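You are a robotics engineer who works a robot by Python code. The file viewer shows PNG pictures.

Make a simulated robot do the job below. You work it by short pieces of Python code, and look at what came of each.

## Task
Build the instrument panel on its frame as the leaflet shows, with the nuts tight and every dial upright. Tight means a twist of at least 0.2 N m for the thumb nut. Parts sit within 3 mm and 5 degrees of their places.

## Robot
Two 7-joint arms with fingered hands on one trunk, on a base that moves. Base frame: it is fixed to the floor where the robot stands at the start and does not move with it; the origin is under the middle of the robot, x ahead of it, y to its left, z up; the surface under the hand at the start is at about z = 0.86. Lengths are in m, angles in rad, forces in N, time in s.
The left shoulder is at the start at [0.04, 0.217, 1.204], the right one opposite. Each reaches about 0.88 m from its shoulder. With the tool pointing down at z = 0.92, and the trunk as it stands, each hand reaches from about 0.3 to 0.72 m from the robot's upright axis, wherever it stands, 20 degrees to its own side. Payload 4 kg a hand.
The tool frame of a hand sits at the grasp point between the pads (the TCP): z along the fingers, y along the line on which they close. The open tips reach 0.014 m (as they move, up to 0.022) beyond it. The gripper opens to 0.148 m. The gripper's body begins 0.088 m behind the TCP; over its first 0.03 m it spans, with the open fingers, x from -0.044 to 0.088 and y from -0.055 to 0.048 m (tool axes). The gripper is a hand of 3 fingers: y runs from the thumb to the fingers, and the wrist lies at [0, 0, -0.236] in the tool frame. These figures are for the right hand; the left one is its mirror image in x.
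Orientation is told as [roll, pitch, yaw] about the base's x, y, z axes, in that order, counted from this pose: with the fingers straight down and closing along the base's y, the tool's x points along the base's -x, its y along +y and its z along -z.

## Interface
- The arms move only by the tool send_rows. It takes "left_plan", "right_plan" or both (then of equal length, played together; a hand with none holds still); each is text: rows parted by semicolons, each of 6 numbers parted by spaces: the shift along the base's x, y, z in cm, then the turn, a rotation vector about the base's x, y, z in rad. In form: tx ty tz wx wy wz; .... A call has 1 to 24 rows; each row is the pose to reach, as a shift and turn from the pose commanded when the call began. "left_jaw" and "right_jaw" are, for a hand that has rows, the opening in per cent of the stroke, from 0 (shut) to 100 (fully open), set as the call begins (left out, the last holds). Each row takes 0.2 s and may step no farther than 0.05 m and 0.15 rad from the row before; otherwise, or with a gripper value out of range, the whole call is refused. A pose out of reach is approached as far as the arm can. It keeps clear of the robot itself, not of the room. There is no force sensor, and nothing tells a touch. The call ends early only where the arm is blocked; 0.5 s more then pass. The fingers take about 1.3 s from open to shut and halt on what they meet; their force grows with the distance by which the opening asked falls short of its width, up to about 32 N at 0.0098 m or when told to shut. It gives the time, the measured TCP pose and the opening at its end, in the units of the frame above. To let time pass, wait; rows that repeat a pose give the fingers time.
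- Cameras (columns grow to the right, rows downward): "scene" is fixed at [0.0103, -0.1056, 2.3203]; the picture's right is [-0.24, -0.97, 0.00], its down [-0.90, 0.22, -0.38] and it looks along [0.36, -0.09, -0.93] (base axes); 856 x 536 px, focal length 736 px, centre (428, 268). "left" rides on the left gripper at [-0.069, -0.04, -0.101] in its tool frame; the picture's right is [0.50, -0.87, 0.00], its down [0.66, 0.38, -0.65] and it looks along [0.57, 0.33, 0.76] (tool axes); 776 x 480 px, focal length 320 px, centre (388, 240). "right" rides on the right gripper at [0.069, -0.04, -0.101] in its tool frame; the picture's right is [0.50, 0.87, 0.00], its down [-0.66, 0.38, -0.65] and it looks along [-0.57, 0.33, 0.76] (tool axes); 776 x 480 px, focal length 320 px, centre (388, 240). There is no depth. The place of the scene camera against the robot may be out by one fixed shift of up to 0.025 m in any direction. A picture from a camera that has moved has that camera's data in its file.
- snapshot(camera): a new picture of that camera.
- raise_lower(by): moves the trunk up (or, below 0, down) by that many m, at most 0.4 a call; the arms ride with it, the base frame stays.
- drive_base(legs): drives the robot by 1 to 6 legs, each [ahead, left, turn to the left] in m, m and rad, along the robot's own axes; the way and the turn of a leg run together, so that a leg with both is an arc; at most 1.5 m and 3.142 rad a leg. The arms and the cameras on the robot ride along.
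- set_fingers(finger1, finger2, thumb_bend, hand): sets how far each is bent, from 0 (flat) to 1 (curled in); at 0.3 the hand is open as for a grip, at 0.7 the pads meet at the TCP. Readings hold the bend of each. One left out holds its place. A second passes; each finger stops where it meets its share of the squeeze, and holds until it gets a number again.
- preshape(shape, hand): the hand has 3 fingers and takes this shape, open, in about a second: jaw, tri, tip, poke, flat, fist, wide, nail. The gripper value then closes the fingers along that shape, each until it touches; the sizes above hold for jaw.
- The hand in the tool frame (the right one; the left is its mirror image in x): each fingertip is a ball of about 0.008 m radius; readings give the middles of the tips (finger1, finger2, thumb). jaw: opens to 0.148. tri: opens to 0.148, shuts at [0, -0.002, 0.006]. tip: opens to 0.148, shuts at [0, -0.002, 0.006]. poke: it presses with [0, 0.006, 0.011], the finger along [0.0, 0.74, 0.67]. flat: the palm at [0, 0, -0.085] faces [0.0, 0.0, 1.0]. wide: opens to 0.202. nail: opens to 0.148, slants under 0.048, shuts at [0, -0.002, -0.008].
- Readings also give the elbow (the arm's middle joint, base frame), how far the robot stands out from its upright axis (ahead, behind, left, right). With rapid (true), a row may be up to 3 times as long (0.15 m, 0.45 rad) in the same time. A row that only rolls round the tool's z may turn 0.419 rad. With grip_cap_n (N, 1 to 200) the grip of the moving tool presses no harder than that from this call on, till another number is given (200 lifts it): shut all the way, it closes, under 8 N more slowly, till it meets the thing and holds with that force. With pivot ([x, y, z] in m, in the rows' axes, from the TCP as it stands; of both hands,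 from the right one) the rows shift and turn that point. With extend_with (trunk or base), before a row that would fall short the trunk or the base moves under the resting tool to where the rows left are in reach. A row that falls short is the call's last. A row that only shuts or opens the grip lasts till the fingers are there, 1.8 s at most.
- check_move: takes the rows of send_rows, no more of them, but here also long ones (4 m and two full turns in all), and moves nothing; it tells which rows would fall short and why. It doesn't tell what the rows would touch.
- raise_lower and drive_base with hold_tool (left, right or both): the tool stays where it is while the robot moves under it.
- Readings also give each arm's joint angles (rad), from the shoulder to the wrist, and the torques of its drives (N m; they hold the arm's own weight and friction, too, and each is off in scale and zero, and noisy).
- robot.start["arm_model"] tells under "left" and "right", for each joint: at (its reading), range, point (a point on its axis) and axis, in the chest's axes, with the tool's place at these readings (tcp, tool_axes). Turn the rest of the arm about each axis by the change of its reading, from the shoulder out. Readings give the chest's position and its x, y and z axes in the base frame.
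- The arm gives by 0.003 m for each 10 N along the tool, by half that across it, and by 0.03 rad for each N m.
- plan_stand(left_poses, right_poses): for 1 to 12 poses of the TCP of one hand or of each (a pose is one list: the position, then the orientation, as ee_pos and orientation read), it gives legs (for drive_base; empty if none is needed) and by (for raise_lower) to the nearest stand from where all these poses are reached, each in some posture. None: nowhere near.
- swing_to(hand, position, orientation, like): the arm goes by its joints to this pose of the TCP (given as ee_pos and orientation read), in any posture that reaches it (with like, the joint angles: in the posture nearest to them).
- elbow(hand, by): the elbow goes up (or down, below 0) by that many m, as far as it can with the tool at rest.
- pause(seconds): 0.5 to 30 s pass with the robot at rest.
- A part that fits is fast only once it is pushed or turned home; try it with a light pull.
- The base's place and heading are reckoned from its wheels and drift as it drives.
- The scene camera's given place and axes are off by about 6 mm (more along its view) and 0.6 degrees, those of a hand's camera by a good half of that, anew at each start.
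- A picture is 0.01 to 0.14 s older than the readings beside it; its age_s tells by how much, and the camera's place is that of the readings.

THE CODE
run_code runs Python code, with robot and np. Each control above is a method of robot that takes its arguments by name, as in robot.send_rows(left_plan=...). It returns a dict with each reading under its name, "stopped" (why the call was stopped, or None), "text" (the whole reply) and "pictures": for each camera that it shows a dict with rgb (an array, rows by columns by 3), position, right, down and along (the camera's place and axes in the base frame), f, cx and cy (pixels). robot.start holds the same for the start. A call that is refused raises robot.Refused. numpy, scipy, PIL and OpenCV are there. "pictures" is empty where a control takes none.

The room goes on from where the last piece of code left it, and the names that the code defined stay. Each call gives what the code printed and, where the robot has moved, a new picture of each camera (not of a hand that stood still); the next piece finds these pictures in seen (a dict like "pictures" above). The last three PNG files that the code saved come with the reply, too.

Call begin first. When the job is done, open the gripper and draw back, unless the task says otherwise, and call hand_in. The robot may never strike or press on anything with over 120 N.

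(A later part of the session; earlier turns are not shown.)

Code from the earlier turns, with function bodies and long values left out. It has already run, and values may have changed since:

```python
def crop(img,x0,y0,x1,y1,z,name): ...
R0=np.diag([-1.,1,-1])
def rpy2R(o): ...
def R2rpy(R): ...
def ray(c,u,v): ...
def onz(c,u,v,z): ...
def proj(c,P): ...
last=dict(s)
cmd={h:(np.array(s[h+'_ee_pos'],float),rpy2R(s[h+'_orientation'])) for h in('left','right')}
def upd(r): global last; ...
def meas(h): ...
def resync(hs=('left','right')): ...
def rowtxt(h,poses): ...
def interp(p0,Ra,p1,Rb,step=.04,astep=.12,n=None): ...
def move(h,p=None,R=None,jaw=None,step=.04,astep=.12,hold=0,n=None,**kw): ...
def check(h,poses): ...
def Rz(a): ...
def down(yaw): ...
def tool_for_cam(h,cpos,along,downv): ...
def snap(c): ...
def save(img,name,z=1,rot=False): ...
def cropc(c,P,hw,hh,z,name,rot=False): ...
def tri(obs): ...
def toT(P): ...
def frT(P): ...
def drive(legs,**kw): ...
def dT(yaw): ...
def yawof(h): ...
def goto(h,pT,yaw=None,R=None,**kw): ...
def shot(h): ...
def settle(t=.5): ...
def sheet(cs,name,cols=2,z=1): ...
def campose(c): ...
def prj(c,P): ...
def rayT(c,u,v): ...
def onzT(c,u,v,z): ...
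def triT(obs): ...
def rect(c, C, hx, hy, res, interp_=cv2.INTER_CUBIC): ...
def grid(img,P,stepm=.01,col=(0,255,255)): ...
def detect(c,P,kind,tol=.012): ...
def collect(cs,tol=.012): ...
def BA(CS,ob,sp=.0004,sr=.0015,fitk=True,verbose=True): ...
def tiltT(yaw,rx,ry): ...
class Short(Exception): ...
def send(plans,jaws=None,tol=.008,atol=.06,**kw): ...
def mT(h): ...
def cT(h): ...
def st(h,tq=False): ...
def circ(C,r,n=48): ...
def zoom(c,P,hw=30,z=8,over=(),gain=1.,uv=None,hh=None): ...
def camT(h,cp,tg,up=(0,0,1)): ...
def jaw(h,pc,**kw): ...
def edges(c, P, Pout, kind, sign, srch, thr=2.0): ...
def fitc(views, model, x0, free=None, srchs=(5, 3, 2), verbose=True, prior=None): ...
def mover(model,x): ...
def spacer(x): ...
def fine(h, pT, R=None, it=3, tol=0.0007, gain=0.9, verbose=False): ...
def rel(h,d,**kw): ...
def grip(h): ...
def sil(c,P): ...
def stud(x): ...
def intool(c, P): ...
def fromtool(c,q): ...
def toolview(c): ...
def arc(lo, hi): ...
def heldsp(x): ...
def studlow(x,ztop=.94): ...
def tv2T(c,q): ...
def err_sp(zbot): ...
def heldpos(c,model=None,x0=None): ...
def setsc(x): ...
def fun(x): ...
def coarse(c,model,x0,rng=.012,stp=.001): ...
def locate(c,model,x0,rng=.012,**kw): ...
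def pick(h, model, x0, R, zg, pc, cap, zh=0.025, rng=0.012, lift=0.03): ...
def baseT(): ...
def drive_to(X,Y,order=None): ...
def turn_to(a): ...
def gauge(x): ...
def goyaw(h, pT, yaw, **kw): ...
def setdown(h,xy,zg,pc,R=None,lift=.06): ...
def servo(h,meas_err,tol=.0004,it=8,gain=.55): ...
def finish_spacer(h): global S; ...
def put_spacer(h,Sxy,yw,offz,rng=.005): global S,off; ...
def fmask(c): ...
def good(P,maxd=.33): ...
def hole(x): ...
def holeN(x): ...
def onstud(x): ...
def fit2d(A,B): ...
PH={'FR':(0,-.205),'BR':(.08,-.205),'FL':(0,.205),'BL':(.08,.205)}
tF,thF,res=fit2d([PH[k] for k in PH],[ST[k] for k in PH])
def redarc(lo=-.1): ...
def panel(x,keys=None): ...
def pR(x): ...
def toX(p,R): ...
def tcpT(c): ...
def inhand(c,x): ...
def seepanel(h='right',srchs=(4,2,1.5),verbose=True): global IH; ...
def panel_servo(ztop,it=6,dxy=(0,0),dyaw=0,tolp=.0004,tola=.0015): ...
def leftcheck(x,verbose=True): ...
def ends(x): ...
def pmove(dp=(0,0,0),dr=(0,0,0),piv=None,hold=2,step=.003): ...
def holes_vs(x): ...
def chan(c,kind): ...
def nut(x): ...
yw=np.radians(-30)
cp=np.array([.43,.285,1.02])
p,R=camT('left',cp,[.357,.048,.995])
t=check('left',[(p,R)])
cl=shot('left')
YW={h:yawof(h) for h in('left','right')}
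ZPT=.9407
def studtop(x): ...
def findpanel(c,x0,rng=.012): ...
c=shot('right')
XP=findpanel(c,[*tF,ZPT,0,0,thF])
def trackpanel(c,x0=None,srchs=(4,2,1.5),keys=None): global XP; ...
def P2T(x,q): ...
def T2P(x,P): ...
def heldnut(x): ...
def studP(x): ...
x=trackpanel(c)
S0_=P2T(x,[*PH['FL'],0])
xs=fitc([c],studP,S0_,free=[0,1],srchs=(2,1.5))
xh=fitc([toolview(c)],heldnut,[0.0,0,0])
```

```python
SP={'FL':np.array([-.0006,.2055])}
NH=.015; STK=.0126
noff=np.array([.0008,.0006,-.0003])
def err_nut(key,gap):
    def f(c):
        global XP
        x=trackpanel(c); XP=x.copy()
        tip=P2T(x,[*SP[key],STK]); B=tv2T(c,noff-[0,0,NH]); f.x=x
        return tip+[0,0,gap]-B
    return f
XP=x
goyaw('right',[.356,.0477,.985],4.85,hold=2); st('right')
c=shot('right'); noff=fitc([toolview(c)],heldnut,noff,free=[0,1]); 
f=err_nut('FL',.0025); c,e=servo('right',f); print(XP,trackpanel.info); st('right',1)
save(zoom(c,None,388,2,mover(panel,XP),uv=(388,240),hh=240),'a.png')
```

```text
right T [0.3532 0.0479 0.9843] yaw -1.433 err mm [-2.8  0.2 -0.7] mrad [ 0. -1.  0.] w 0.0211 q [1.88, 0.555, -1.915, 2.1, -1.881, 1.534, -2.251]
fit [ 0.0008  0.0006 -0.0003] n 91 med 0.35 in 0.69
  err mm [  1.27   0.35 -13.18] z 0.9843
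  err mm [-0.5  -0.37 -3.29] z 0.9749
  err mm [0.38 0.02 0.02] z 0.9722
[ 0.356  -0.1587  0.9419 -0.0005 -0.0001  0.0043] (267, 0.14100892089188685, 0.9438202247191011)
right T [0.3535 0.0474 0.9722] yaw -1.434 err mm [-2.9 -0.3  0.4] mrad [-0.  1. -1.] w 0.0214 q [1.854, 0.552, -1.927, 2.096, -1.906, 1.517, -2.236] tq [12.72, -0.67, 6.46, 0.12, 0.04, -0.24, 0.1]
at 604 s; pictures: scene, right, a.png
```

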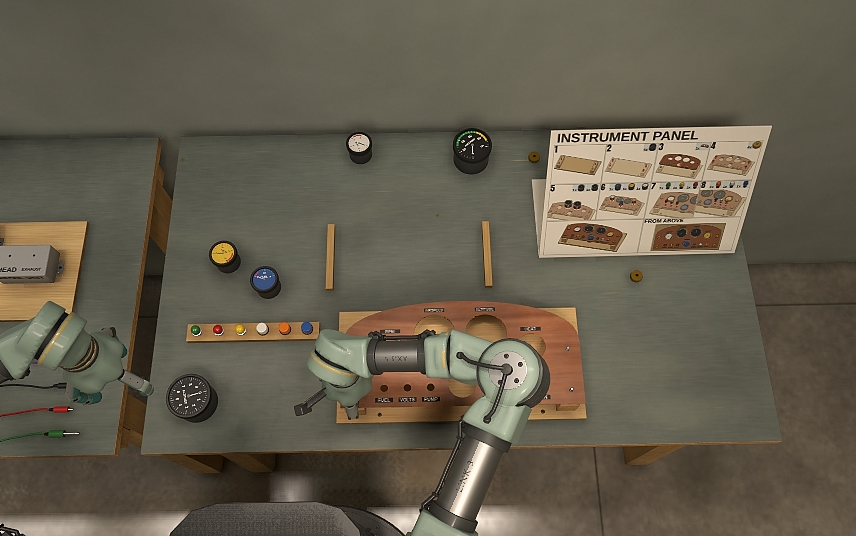

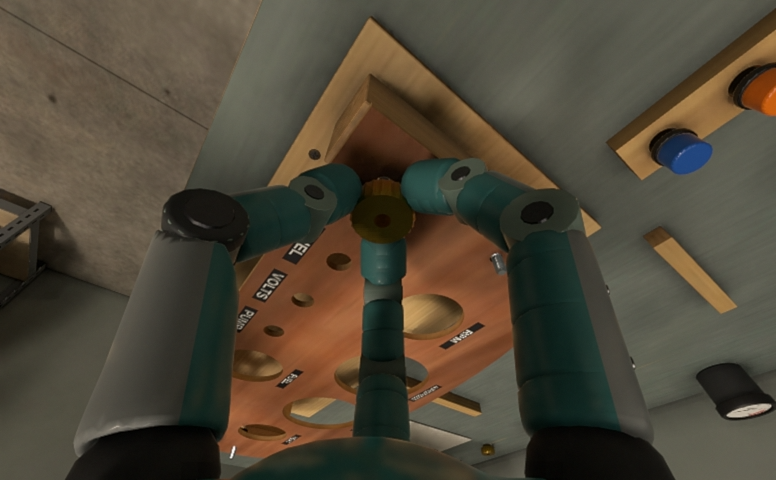

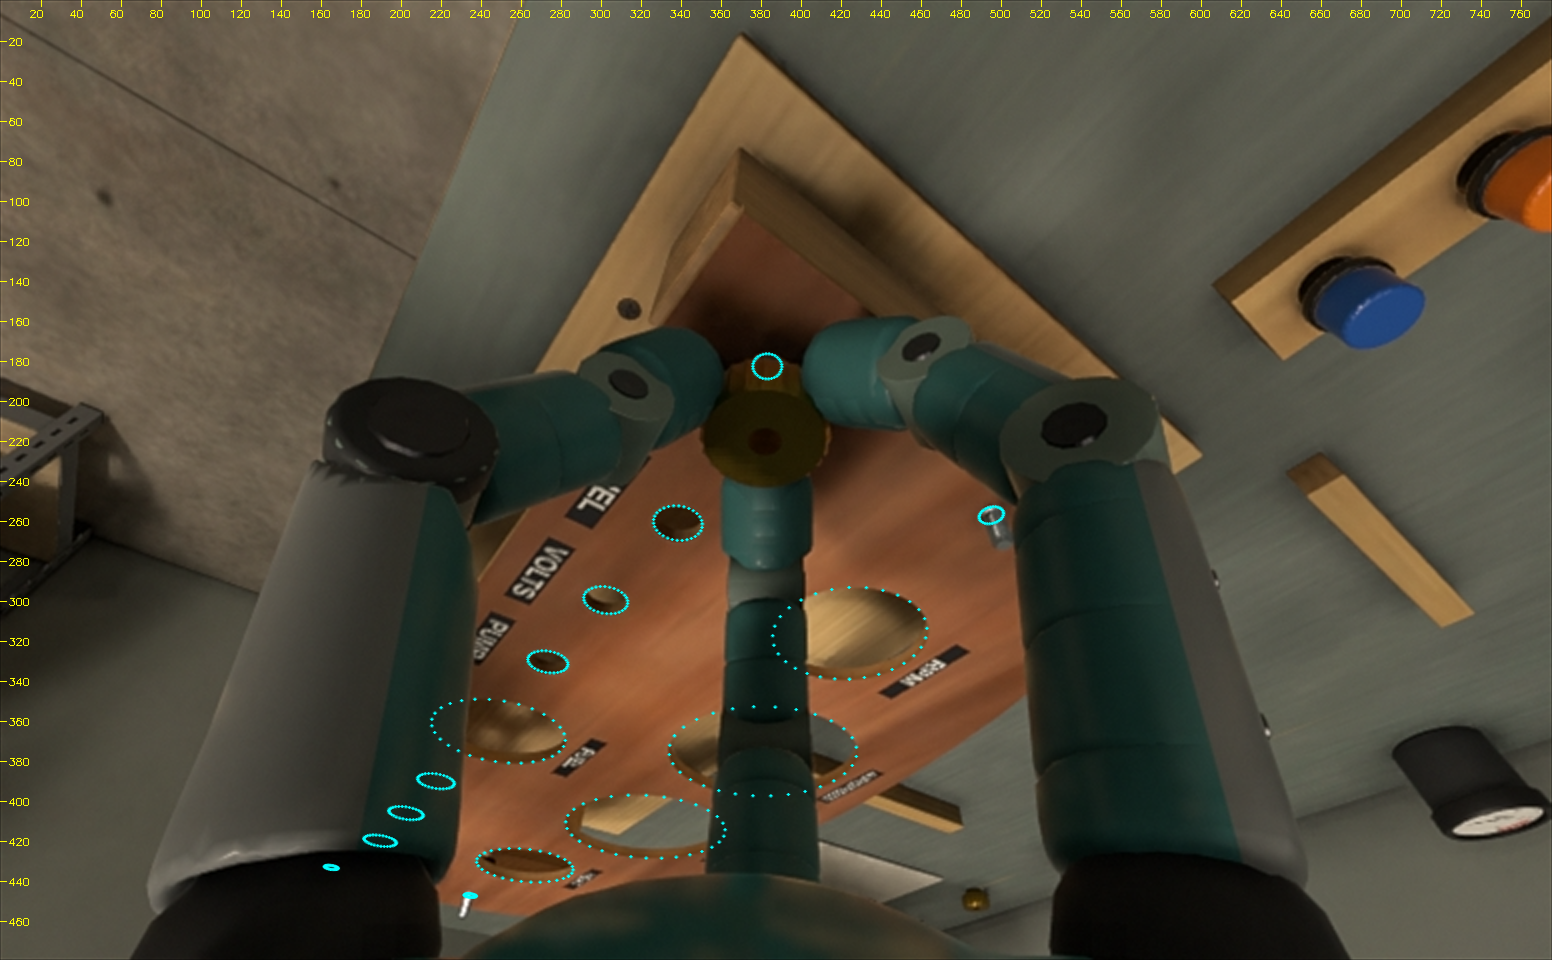

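```python
def nutstate(key,c=None,label=''):
    global XP
    c=c or shot('right'); x=trackpanel(c); XP=x.copy()
    xh=fitc([toolview(c)],heldnut,noff,free=[0,1],verbose=False); sh=xh-noff
    # the shift along the camera's direction is read as a rise in the fingers
    along=sh[:2]@np.array([.866,.5]); rise=along/.76
    B=T2P(x,tv2T(c,noff-[0,0,NH]))
    print(label,'bottom vs tip mm',np.round((B-[*SP[key],STK])*1e3,1),'rise in hand %.1f'%(rise*1e3),'side %.1f'%(sh[:2]@np.array([-.5,.866])*1e3),'zerr %.1f'%((meas('right')[0]-cmd['right'][0])[2]*1e3),'tq7',last['right_joint torques'][6],'q7',last['right_joint angles'][6],'n',trackpanel.info[0])
    return c,B-[*SP[key],STK],rise
for k in range(5):
    rel('right',[0,0,-.0012],hold=1); c,B,rise=nutstate('FL')
    if rise>.0006: break
save(zoom(c,None,60,7,uv=(382,200),gain=1.5),'a.png')
```

```text
bottom vs tip mm [-0.2 -0.5  1.2] rise in hand -0.1 side 0.1 zerr -0.9 tq7 0.09 q7 -2.234 n 278
 bottom vs tip mm [-0.  -0.   0.6] rise in hand 0.3 side 0.2 zerr -0.1 tq7 0.05 q7 -2.234 n 270
 bottom vs tip mm [ 0.4  0.3 -1.6] rise in hand 0.4 side -0.1 zerr -0.3 tq7 -0.01 q7 -2.231 n 273
 bottom vs tip mm [-0.1 -0.1 -2.5] rise in hand 0.4 side 0.0 zerr -0.0 tq7 0.1 q7 -2.229 n 265
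 bottom vs tip mm [-0.2 -0.6 -4. ] rise in hand 0.4 side 0.5 zerr -1.5 tq7 0.03 q7 -2.229 n 260
at 607 s; pictures: scene, right, a.png
```

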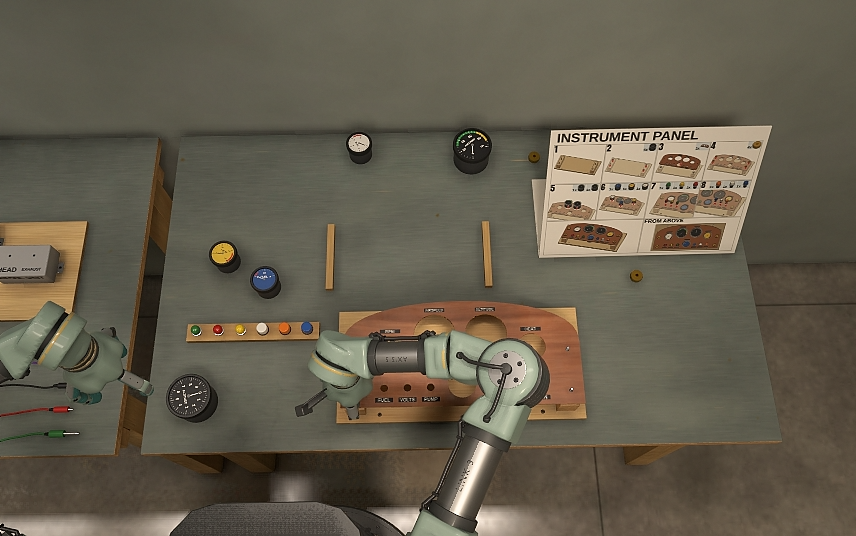

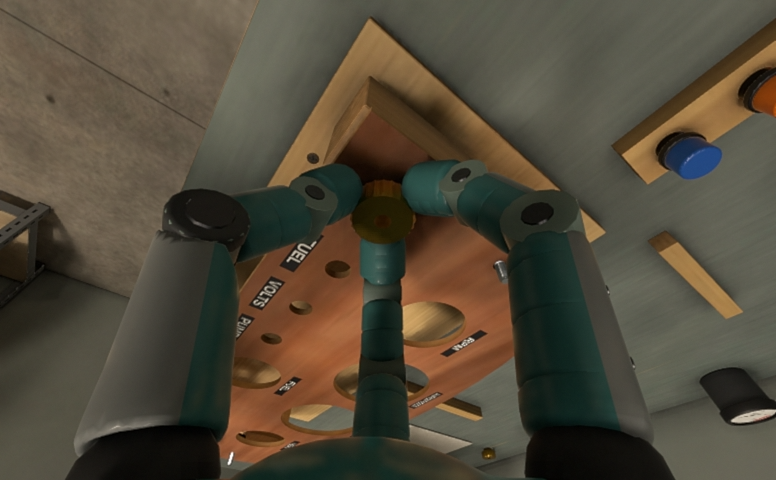

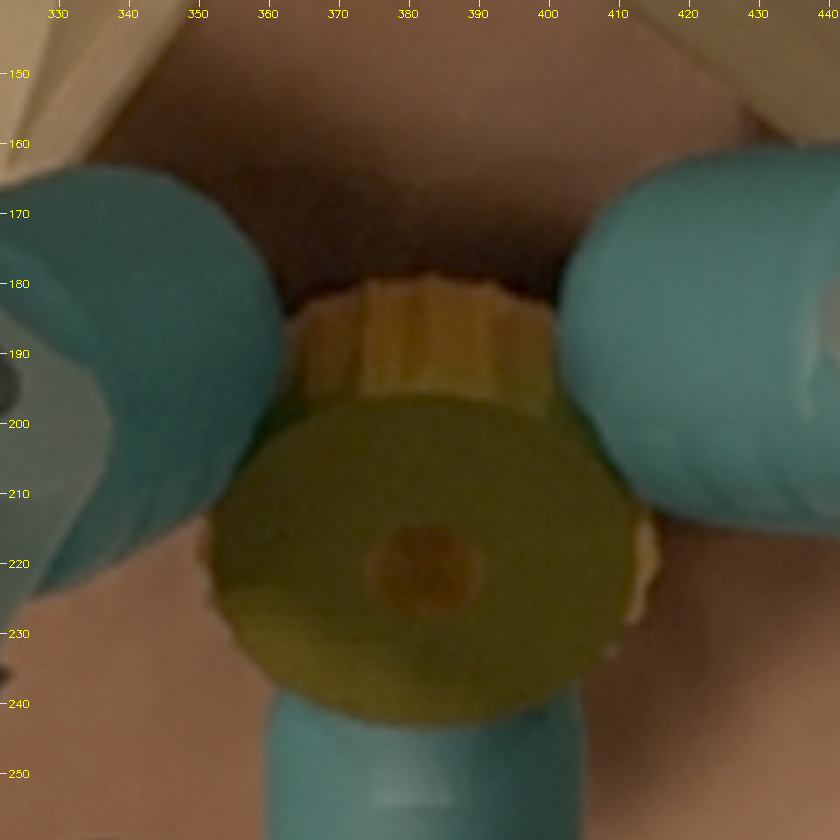

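```python
for k in range(4):
    B0=B[2]; rel('right',[0,0,-.001],hold=1); c,B,rise=nutstate('FL'); print('    ',last['right_joint torques'],last['right_width'],last['right_fingertips'])
    if rise>.0009: break
save(zoom(c,None,60,7,uv=(382,200),gain=1.5),'a.png')
```

```text
bottom vs tip mm [-0.1  0.  -4.2] rise in hand 0.3 side 0.4 zerr -0.9 tq7 -0.03 q7 -2.227 n 258
     [12.82, -0.68, 6.5, 0.05, 0.08, -0.2, -0.03] 0.0209 [[0.016, 0.0089, 0.0066], [-0.0151, 0.0084, 0.0063], [0.0, -0.0175, 0.0051]]
 bottom vs tip mm [ 0.4  0.1 -5.7] rise in hand 0.4 side 0.6 zerr -0.0 tq7 0.1 q7 -2.227 n 265
     [12.68, -1.29, 6.44, -0.11, 0.05, -0.25, 0.1] 0.0209 [[0.016, 0.0089, 0.0066], [-0.0151, 0.0084, 0.0063], [0.0, -0.0175, 0.0051]]
 bottom vs tip mm [-0.2 -0.2 -6.1] rise in hand 0.4 side 0.5 zerr 0.3 tq7 0.11 q7 -2.225 n 265
     [12.7, -0.57, 6.54, 0.49, 0.13, -0.19, 0.11] 0.0209 [[0.016, 0.0089, 0.0066], [-0.0151, 0.0084, 0.0063], [0.0, -0.0175, 0.0051]]
 bottom vs tip mm [-0.1 -0.6 -7.4] rise in hand 0.3 side 0.6 zerr 0.6 tq7 0.03 q7 -2.225 n 260
     [12.86, -0.52, 6.62, 0.09, 0.15, -0.16, 0.03] 0.021 [[0.016, 0.0089, 0.0066], [-0.0151, 0.0084, 0.0063], [0.0, -0.0175, 0.0051]]
at 609 s; pictures: scene, right, a.png
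```

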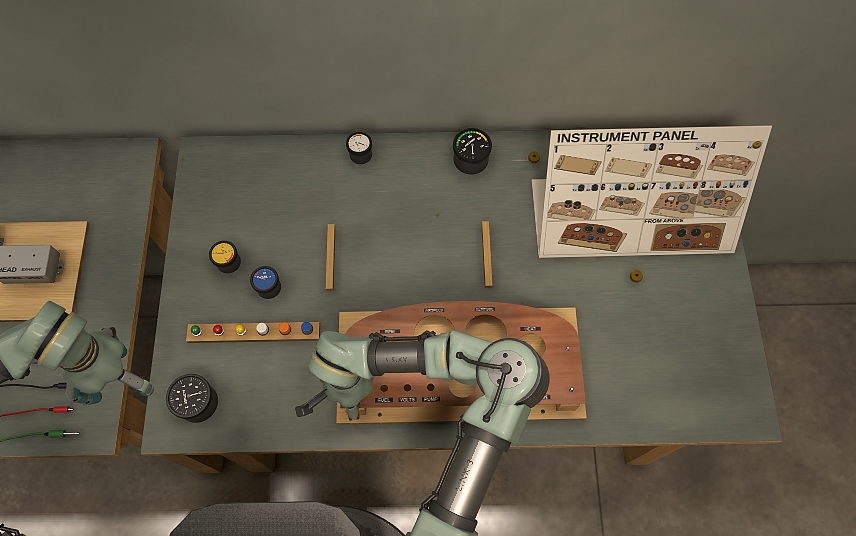

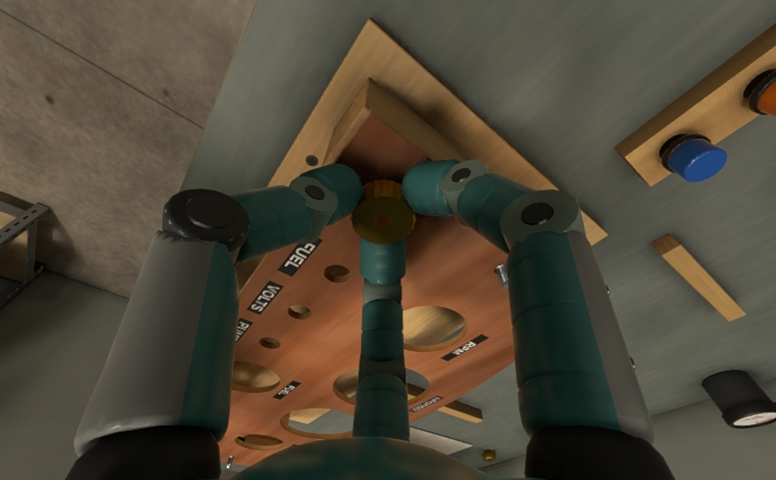

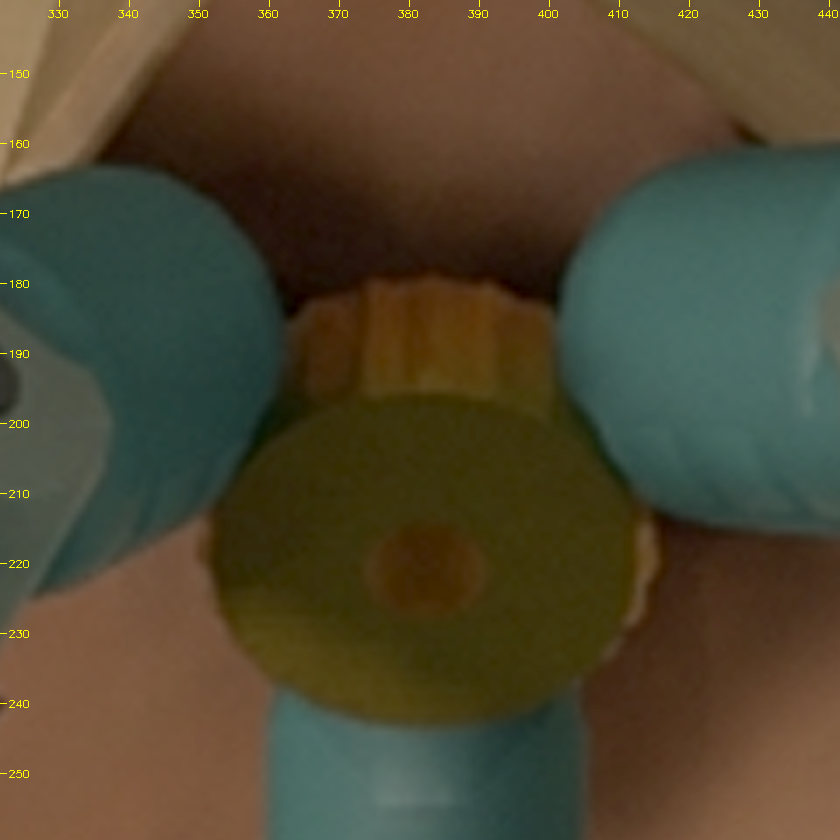

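```python
for k in range(5):
    B0=B[2]; rel('right',[0,0,-.001],hold=1); c,B,rise=nutstate('FL'); print('    ',last['right_joint torques'],last['right_width'],last['right_fingertips'])
    if rise>.0008 or B[2]<-.0118: break
save(zoom(c,None,60,7,uv=(382,200),gain=1.5),'a.png')
```

```text
bottom vs tip mm [ 0.  -0.6 -9.1] rise in hand 0.4 side 0.7 zerr -1.0 tq7 0.09 q7 -2.218 n 257
     [13.3, -1.4, 7.08, 0.99, 0.55, -0.15, 0.09] 0.0214 [[0.016, 0.0089, 0.0066], [-0.0151, 0.0084, 0.0063], [0.0, -0.0175, 0.0051]]
 bottom vs tip mm [ 0.1 -0.5 -9.2] rise in hand 0.6 side 0.6 zerr -0.1 tq7 -0.01 q7 -2.22 n 257
     [12.49, -1.74, 6.88, 0.15, 0.37, -0.36, -0.01] 0.0214 [[0.016, 0.0089, 0.0066], [-0.0151, 0.0084, 0.0063], [0.0, -0.0175, 0.0051]]
 bottom vs tip mm [-0.2 -0.6 -9.1] rise in hand 0.5 side 0.7 zerr 0.8 tq7 0.09 q7 -2.22 n 254
     [12.76, -0.73, 6.28, 0.9, 0.44, -0.08, 0.09] 0.0217 [[0.016, 0.0089, 0.0066], [-0.0151, 0.0084, 0.0063], [0.0, -0.0175, 0.0051]]
 bottom vs tip mm [-0.1 -0.5 -9.4] rise in hand 1.0 side 0.8 zerr 1.5 tq7 0.02 q7 -2.22 n 260
     [11.39, -1.74, 5.82, 0.36, 0.27, -0.36, 0.02] 0.0217 [[0.016, 0.0089, 0.0066], [-0.0151, 0.0084, 0.0063], [0.0, -0.0175, 0.0051]]
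at 611 s; pictures: scene, a.png
```

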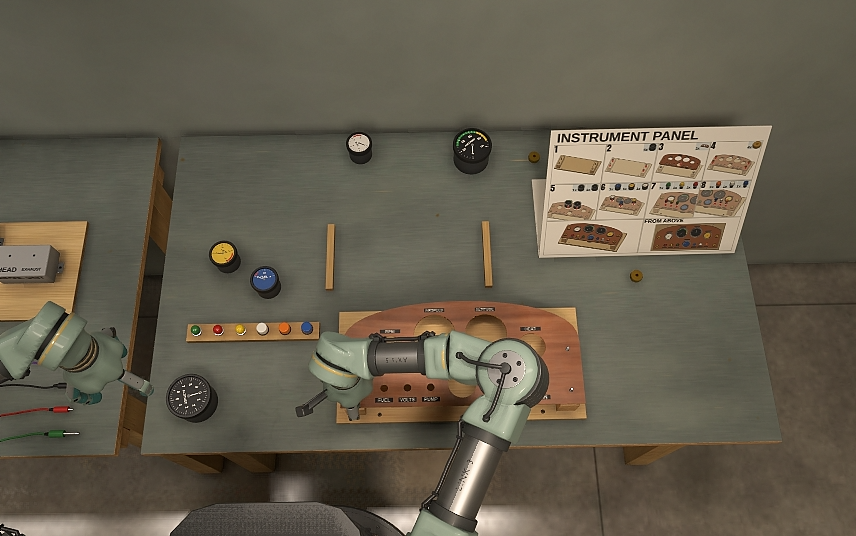

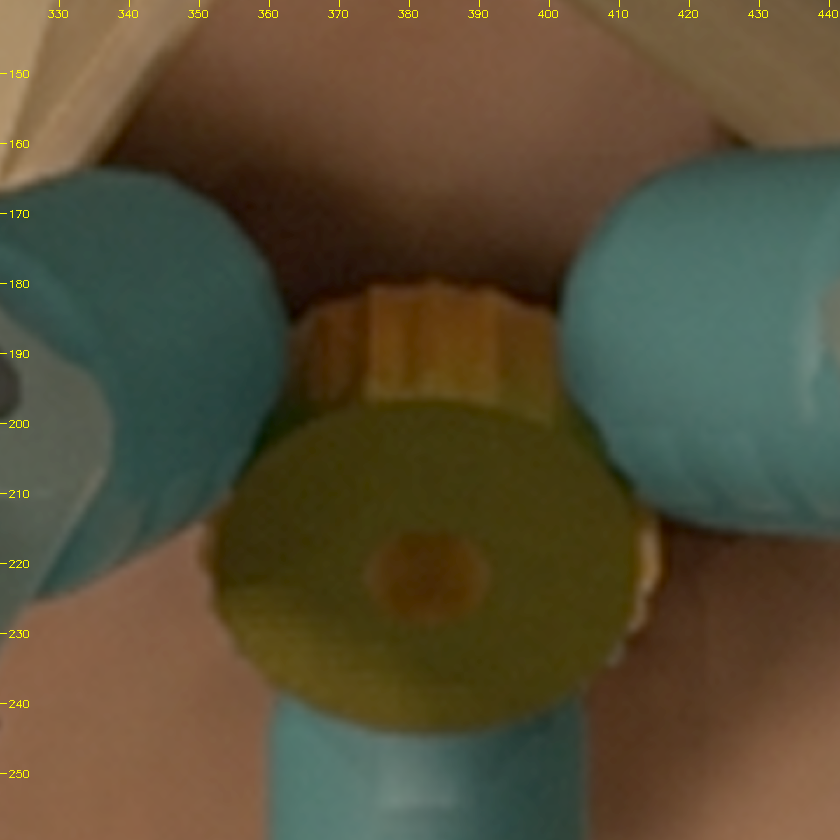

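```python
def turn(h,ang,dz=0.,off=None,astep=.14,hold=0,**kw):
    p0,Ra=cmd[h]; piv=p0+Ra@(R0@np.r_[off[:2],0]) if off is not None else p0
    n=max(1,int(np.ceil(abs(ang)/astep)))
    ps=[(piv+Rz(ang*i/n)@(p0-piv)+[0,0,dz*i/n],Rz(ang*i/n)@Ra) for i in range(1,n+1)]
    YW[h]+=ang
    return send({h:ps+[ps[-1]]*hold},{h:kw.pop('jaw',None)},**kw)
def knurl(c):
    return zoom(c,None,45,4,uv=(382,205),gain=1.5)
W=[]
nf=fitc([toolview(c)],heldnut,[.001,.001,0.0005],free=[0,1]); 
for k in range(6):
    turn('right',-.84,-.0001,nf); c=shot('right'); W.append(knurl(c))
    xh=fitc([toolview(c)],heldnut,noff,free=[0,1],verbose=False)
    print('yaw %.2f'%YW['right'],'z %.4f'%mT('right')[0][2],'err',np.round(toT(meas('right')[0]-cmd['right'][0])*1e3,1),'nut',np.round(xh*1e3,1),last['right_joint torques'],last['right_joint angles'][6])
    if abs(last['right_joint torques'][6])>.3: break
sheet(W,'a.png',6)
```

```text
fit [0.0005 0.0013 0.0005] n 91 med 0.42 in 0.65
yaw 4.01 z 0.9600 err [-2.8  0.2  2.3] nut [ 1.2  1.6 -0.3] [11.16, -1.39, 6.12, 0.2, 0.11, -0.3, 0.09] -1.422
yaw 3.17 z 0.9582 err [-3.6 -1.1  0.6] nut [ 1.8  1.6 -0.3] [12.02, -1.23, 6.64, -0.09, -0.23, -0.39, 0.11] -0.632
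yaw 2.33 z 0.9580 err [-4.  -0.6  0.5] nut [ 2.   1.4 -0.3] [12.28, 0.36, 6.46, 0.06, -0.53, -0.26, 0.13] 0.161
yaw 1.49 z 0.9592 err [-3.3  1.7  1.8] nut [ 1.9  1.4 -0.3] [12.41, 0.32, 6.36, 0.13, -0.54, -0.14, 0.13] 0.92
yaw 0.65 z 0.9591 err [-2.6  1.8  1.8] nut [ 1.8  1.5 -0.3] [11.89, 0.92, 5.87, 0.79, -0.12, 0.19, 0.13] 1.67
yaw -0.19 z 0.9584 err [-1.4  1.   1.2] nut [ 1.6  1.8 -0.3] [11.77, 0.71, 5.93, 0.75, -0.08, 0.02, 0.1] 2.389
at 621 s; pictures: scene, right
```

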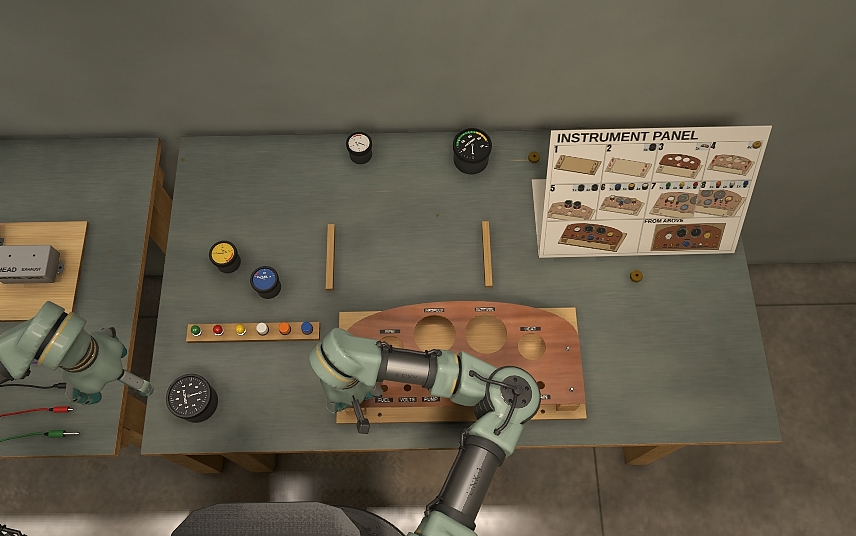

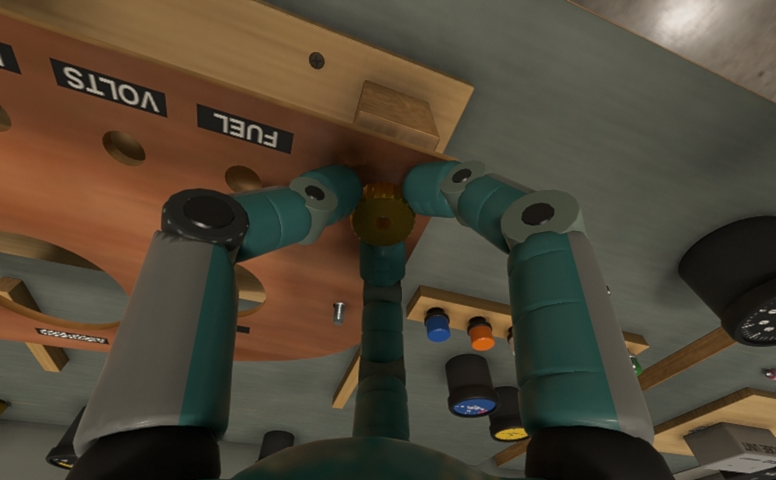

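```python
def nutfree(x): return [([x[0],x[1],x[2]],.0125,'rgb',0,arc(-1.1,-0.1)),([x[0],x[1],x[2]],.0031,'rgb',0,'all'),([x[0],x[1],x[2]-.01],.0128,'yel',-1,arc(.5,1.1))]
def nutheight(key,h0=.018,c=None):
    global XP
    c=c or shot('right'); x=trackpanel(c); XP=x.copy()
    def m(y): return nutfree(P2T(x,[SP[key][0]+y[1],SP[key][1]+y[2],y[0]]))
    y=fitc([c],m,[h0,0,0],srchs=(5,3,2),verbose=False,prior=lambda y:[y[1]/.0001*3,y[2]/.0001*3])
    top=P2T(x,[*SP[key],y[0]]); print('nut top over panel %.1f mm'%(y[0]*1e3),np.round(y[1:]*1e3,2),fitc.info,'in tool',np.round(R0@intool(c,top)*1e3,1))
    nutheight.pic=zoom(c,top,50,6,mover(m,y),gain=1.5)
    return c,top,y[0]
jaw('right',28); turn('right',5.5,0,hold=2); st('right')
c,top,hn=nutheight('FL'); save(nutheight.pic,'a.png')
```

```text
right T [0.354  0.0455 0.9578] yaw -0.972 err mm [-3.  -0.7  0.6] mrad [-2. -1.  1.] w 0.043 q [1.885, 0.541, -1.991, 2.098, -1.878, 1.445, -2.677]
nut top over panel 19.0 mm [0.   0.01] (110, 0.49792131244158194, 0.5818181818181818) in tool [-1.5  1.6  2.9]
at 632 s; pictures: scene, right, a.png
```

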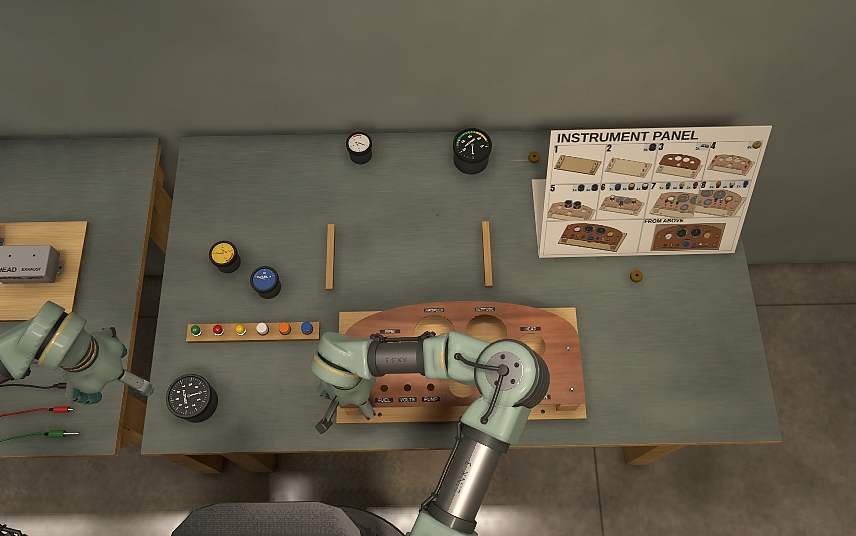

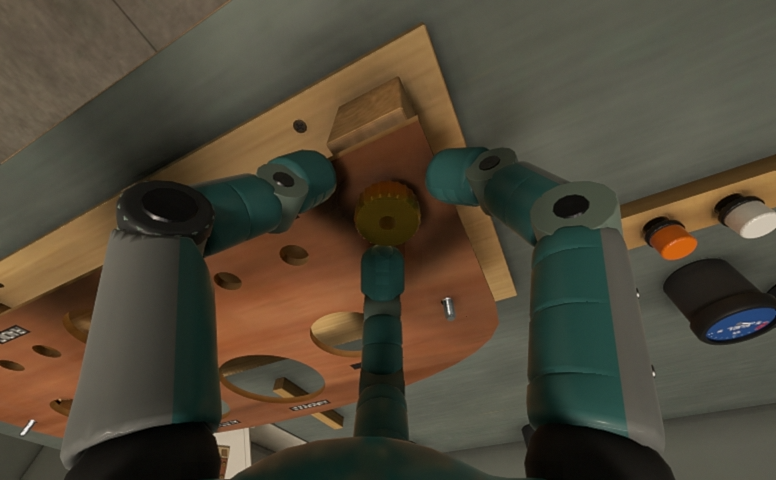

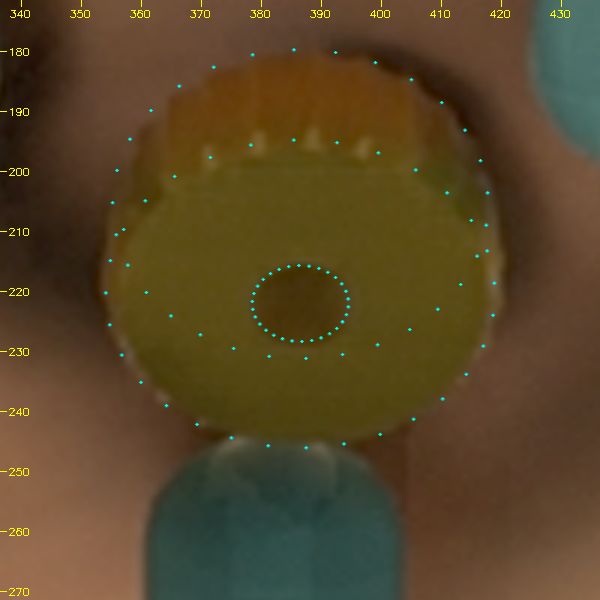

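```python
cp=np.array([.40,.36,1.0]); p,R=camT('left',cp,[.357,.048,.985]); print(toT(p),[toT(p+R@np.array(t)) for t in last['left_fingertips']]); t=check('left',[(p,R)]); print(t)
move('left',p+[0,0,.07],R,step=.03); move('left',p,R,step=.02,hold=2); settle(); cl=shot('left')
def side(cl,P): return np.rot90(zoom(cl,P,28,12,gain=1.5,hh=20),2).copy()
SIDE=[side(cl,[.356,.047,.95])]; save(SIDE[0],'a.png')
```

```text
[0.383  0.2339 0.9882] [array([0.3458, 0.2501, 0.9676]), array([0.3775, 0.1992, 1.0163]), array([0.4232, 0.2395, 0.9677])]
every row is in reach
left fingertips at the last pose, as now bent (base frame): [[0.391, 0.166, 0.968], [0.412, 0.109, 1.017], [0.465, 0.139, 0.968]]
at 636 s; pictures: scene, left, a.png
```

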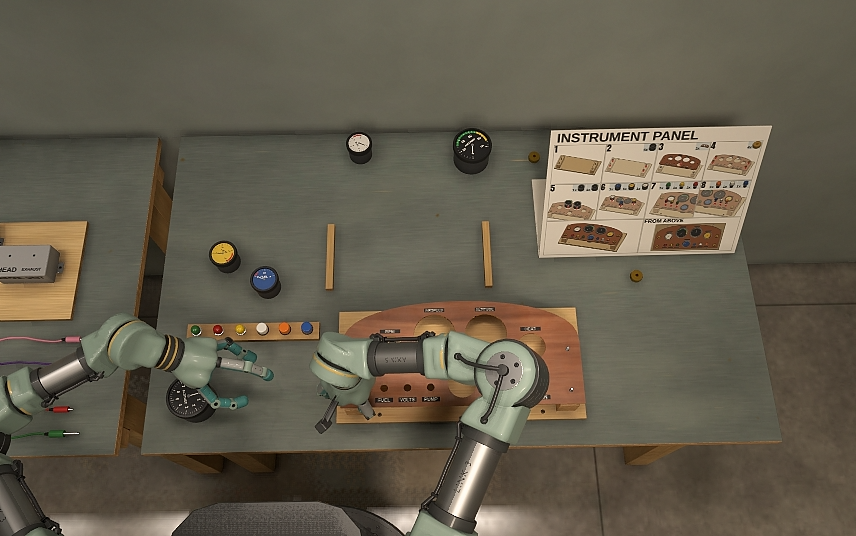

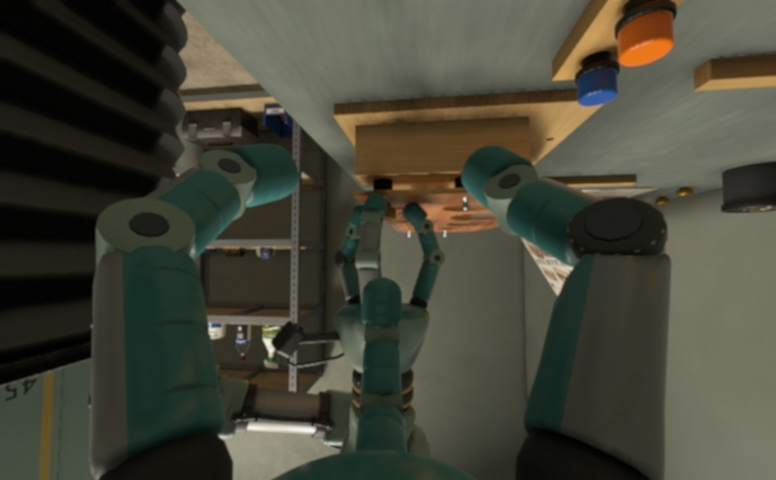

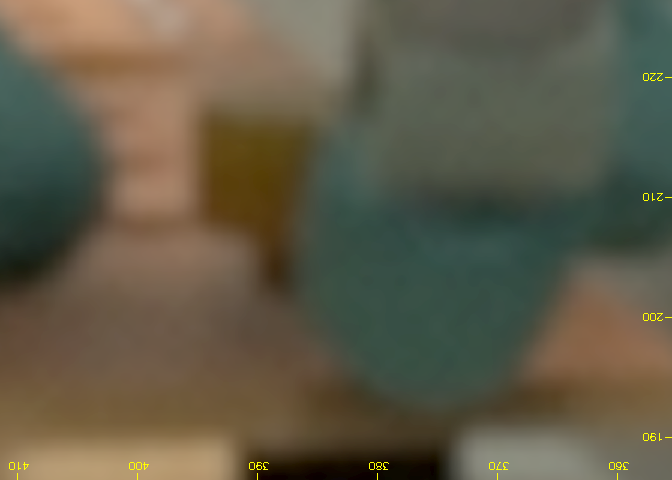

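```python
turn('right',4.1-YW['right'],0,hold=2); c,top,hn=nutheight('FL')
cl=shot('left'); SIDE=[side(cl,[.356,.047,.95])]
print([np.round(prj(cl,P2T(XP,[*SP['FL'],z])),1) for z in(0,.005,.015)], prj(cl,P2T(XP,[-.026,.23,0])),prj(cl,P2T(XP,[0,.23,0])))
sheet([SIDE[0],nutheight.pic],'a.png')
```

```text
nut top over panel 18.1 mm [-0.01  0.  ] (107, 0.43073004720356567, 0.6635514018691588) in tool [-0.2 -0.2  1.8]
[array([382.5, 198.1]), array([382.5, 203.1]), array([382.5, 213. ])] [351.7396 193.9577] [379.2736 193.2657]
at 638 s; pictures: scene, right, a.png
```

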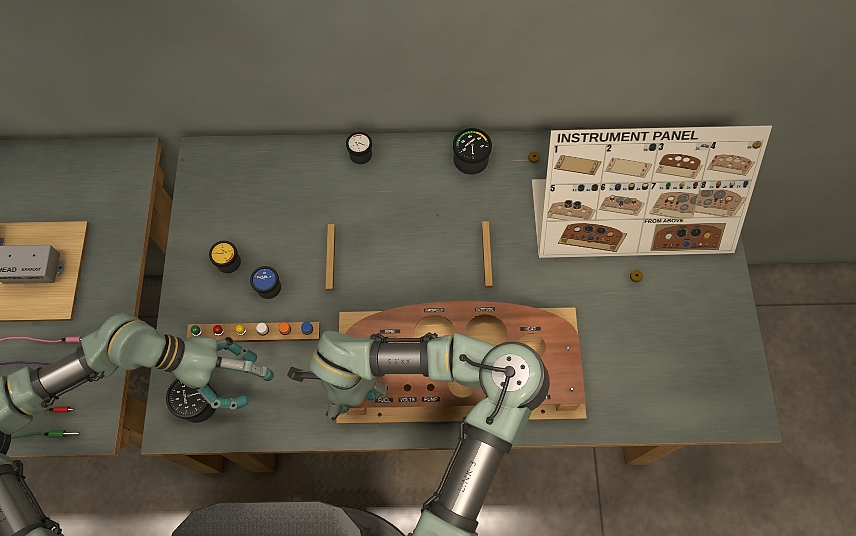

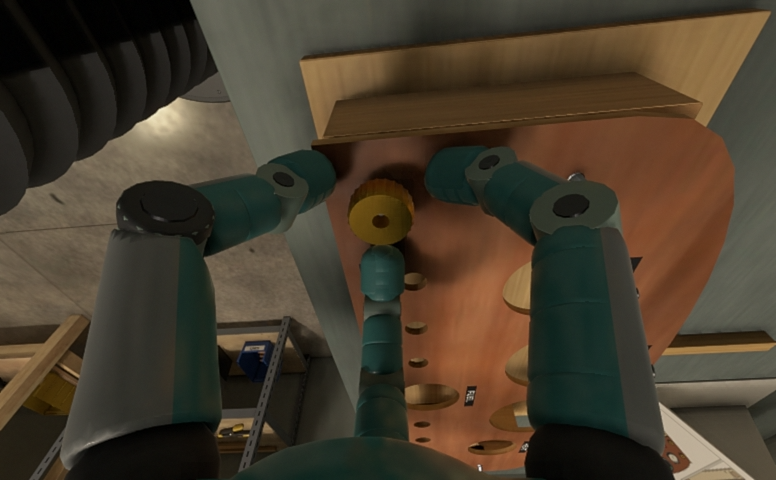

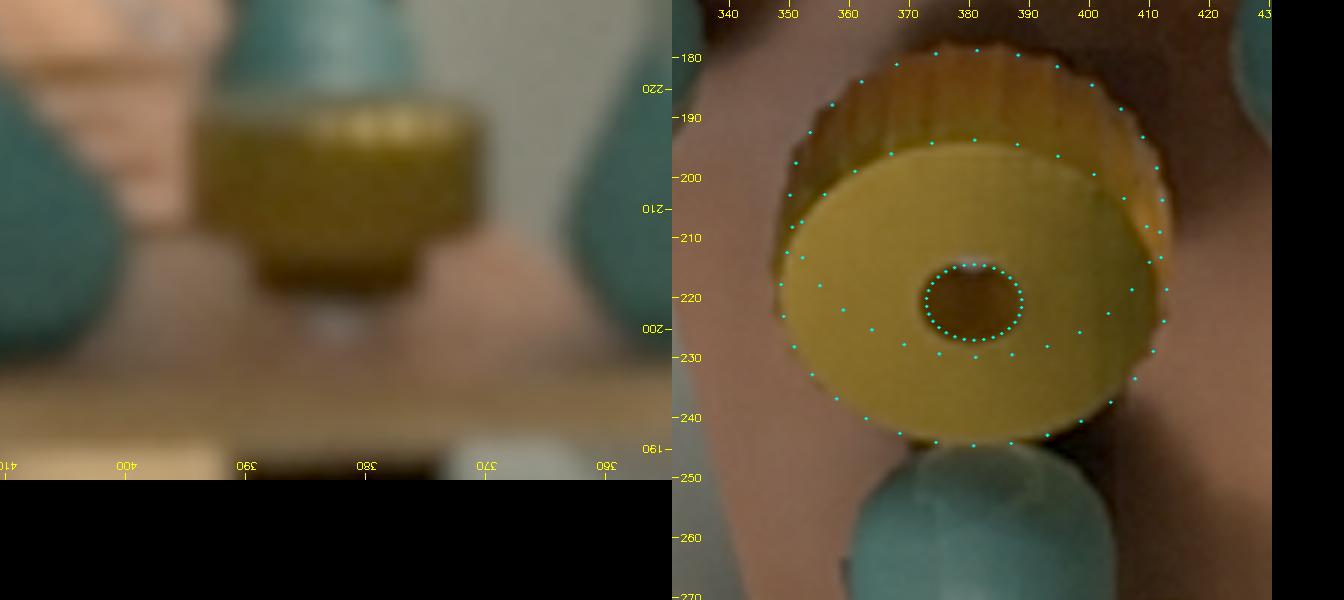

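```python
def centre_on(key,hn,dz=.0005,it=3):
    for k in range(it):
        c,top,hn=nutheight(key,hn); e=top+[0,0,dz]-tcpT(c)[0]
        if np.linalg.norm(e[:2])<.0007 and abs(e[2])<.0008: break
        rel('right',e*.8,hold=1)
    return hn
def stroke(y1,press=.0012,pitch=.001,cap=20,chunk=.84,tqmax=.3,verbose=True):
    jaw('right',0,grip_cap_n=cap); rel('right',[0,0,-press]); T_=[]
    while YW['right']>y1+1e-6:
        a=min(chunk,YW['right']-y1); turn('right',-a,-pitch*a/6.283); tq=last['right_joint torques'][6]; T_.append((tq,round((meas('right')[0]-cmd['right'][0])[2]*1e3,1)))
        if abs(tq)>tqmax: break
    print('tq7,zerr',T_,'q7',last['right_joint angles'][6],'w',last['right_width']); return T_
turn('right',5.4-YW['right'],0,hold=2); hn=centre_on('FL',hn)
stroke(-.6); cg=shot('right')
jaw('right',28); rel('right',[0,0,.0012]); turn('right',4.1-YW['right'],0,hold=2); c,top,hn=nutheight('FL',hn)
cl=shot('left'); SIDE.append(side(cl,[.356,.047,.95])); sheet(SIDE[-2:],'a.png')
```

```text
nut top over panel 18.5 mm [0.5 0. ] (111, 0.3589064833498115, 0.6936936936936937) in tool [-1.4  0.7  2.6]
nut top over panel 19.2 mm [0. 0.] (110, 0.39962252465285114, 0.6636363636363637) in tool [-0.2  1.2  1.3]
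nut top over panel 19.2 mm [0.   0.01] (108, 0.35811510946823283, 0.6944444444444444) in tool [ 0.3  0.5 -0. ]
tq7,zerr [(0.01, np.float64(0.5)), (0.12, np.float64(0.9)), (0.12, np.float64(1.0)), (0.12, np.float64(0.6)), (0.02, np.float64(0.6)), (0.09, np.float64(0.4)), (0.13, np.float64(0.5)), (0.14, np.float64(0.6))] q7 2.777 w 0.0228
nut top over panel 17.9 mm [ 0. -0.] (110, 0.4910991529633182, 0.6636363636363637) in tool [ 0.6 -0.2 -1.7]
at 666 s; pictures: scene, right, a.png
```

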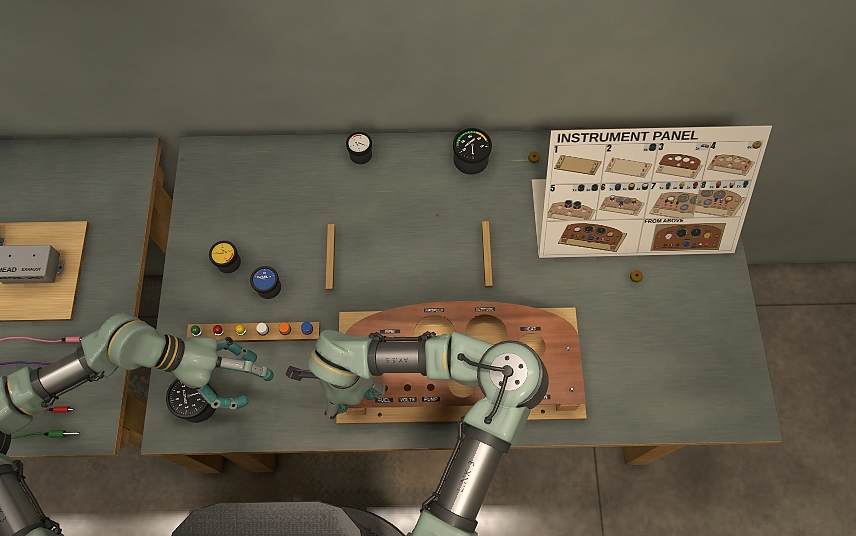

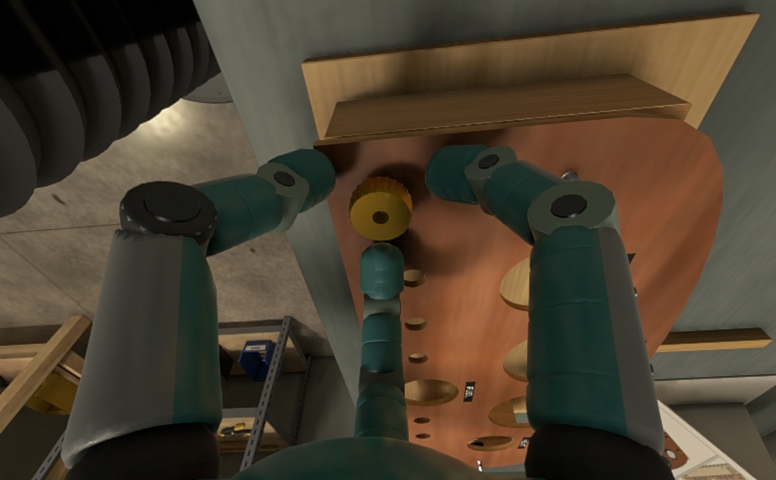

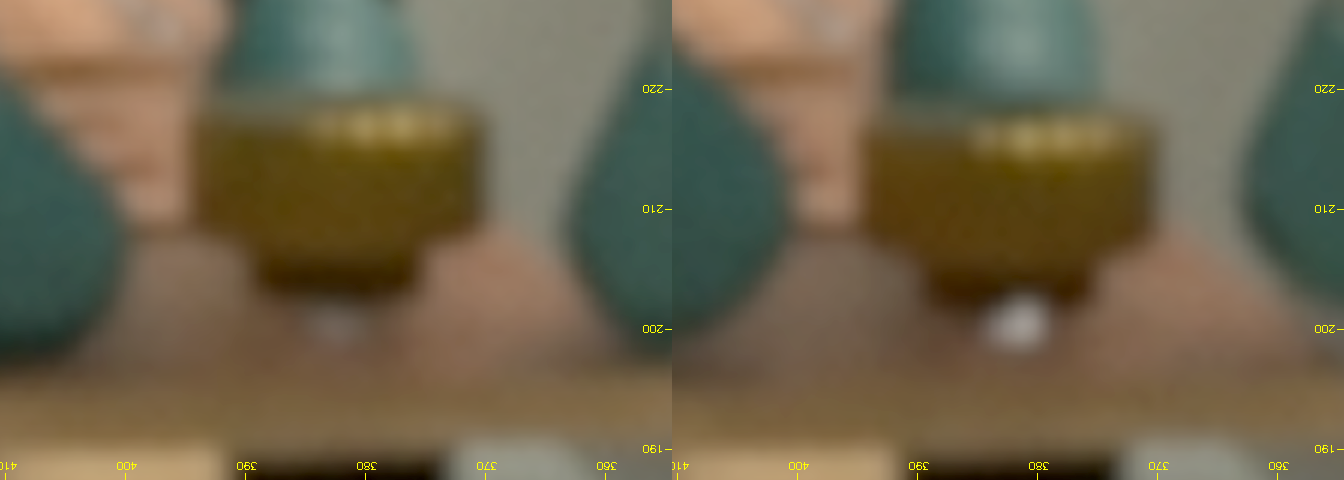

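```python
def stroke(y1,press=.0008,pitch=.001,cap=20,chunk=.42,tqmax=.27):
    jaw('right',0,grip_cap_n=cap); rel('right',[0,0,-press]); T_=[]; hit=False
    while YW['right']>y1+1e-6:
        a=min(chunk,YW['right']-y1); turn('right',-a,-pitch*a/6.283); tq=last['right_joint torques'][6]; T_.append(tq)
        if abs(tq)>tqmax: hit=True; break
    print('tq7',T_,'yaw %.2f'%YW['right'],'q7',last['right_joint angles'][6],'w',last['right_width'],'zerr %.1f'%((meas('right')[0]-cmd['right'][0])[2]*1e3)); return hit
for k in range(2):
    turn('right',5.4-YW['right'],0,hold=2); hn=centre_on('FL',hn,dz=-.0005,it=2)
    hit=stroke(-.6)
    if hit: break
    jaw('right',28); rel('right',[0,0,.0008]); turn('right',4.1-YW['right'],0,hold=2); c,top,hn=nutheight('FL',hn)
    cl=shot('left'); SIDE.append(side(cl,[.356,.047,.95]))
sheet(SIDE[-4:],'a.png')
```

```text
nut top over panel 18.4 mm [0. 0.] (110, 0.37242337561333627, 0.7272727272727273) in tool [ 1.   0.1 -1.1]
nut top over panel 18.4 mm [0. 0.] (110, 0.41685435245130587, 0.7090909090909091) in tool [-0.3 -0.2  0.6]
tq7 [0.13, 0.01, 0.0, 0.12, 0.13, 0.1, 0.09, 0.13, 0.11, 0.13, 0.11, 0.03, 0.13, 0.13, 0.14] yaw -0.60 q7 2.779 w 0.0212 zerr 0.1
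nut top over panel 16.9 mm [-0.01  0.  ] (108, 0.5445673259874297, 0.5925925925925926) in tool [-0.3 -0.8  0.7]
nut top over panel 17.1 mm [0.   0.08] (110, 0.45975274478852013, 0.7090909090909091) in tool [ 0.1 -0.4 -0. ]
tq7 [0.01, 0.14, 0.03, 0.12, 0.13, 0.12, 0.11, 0.12, 0.13, 0.1, 0.11, 0.1, 0.12, 0.14, 0.12] yaw -0.60 q7 2.786 w 0.0224 zerr -0.3
nut top over panel 16.5 mm [-0.38  0.  ] (110, 0.4601015664376768, 0.5818181818181818) in tool [ 0.5 -0.5 -0.1]
at 729 s; pictures: scene, right, a.png
```

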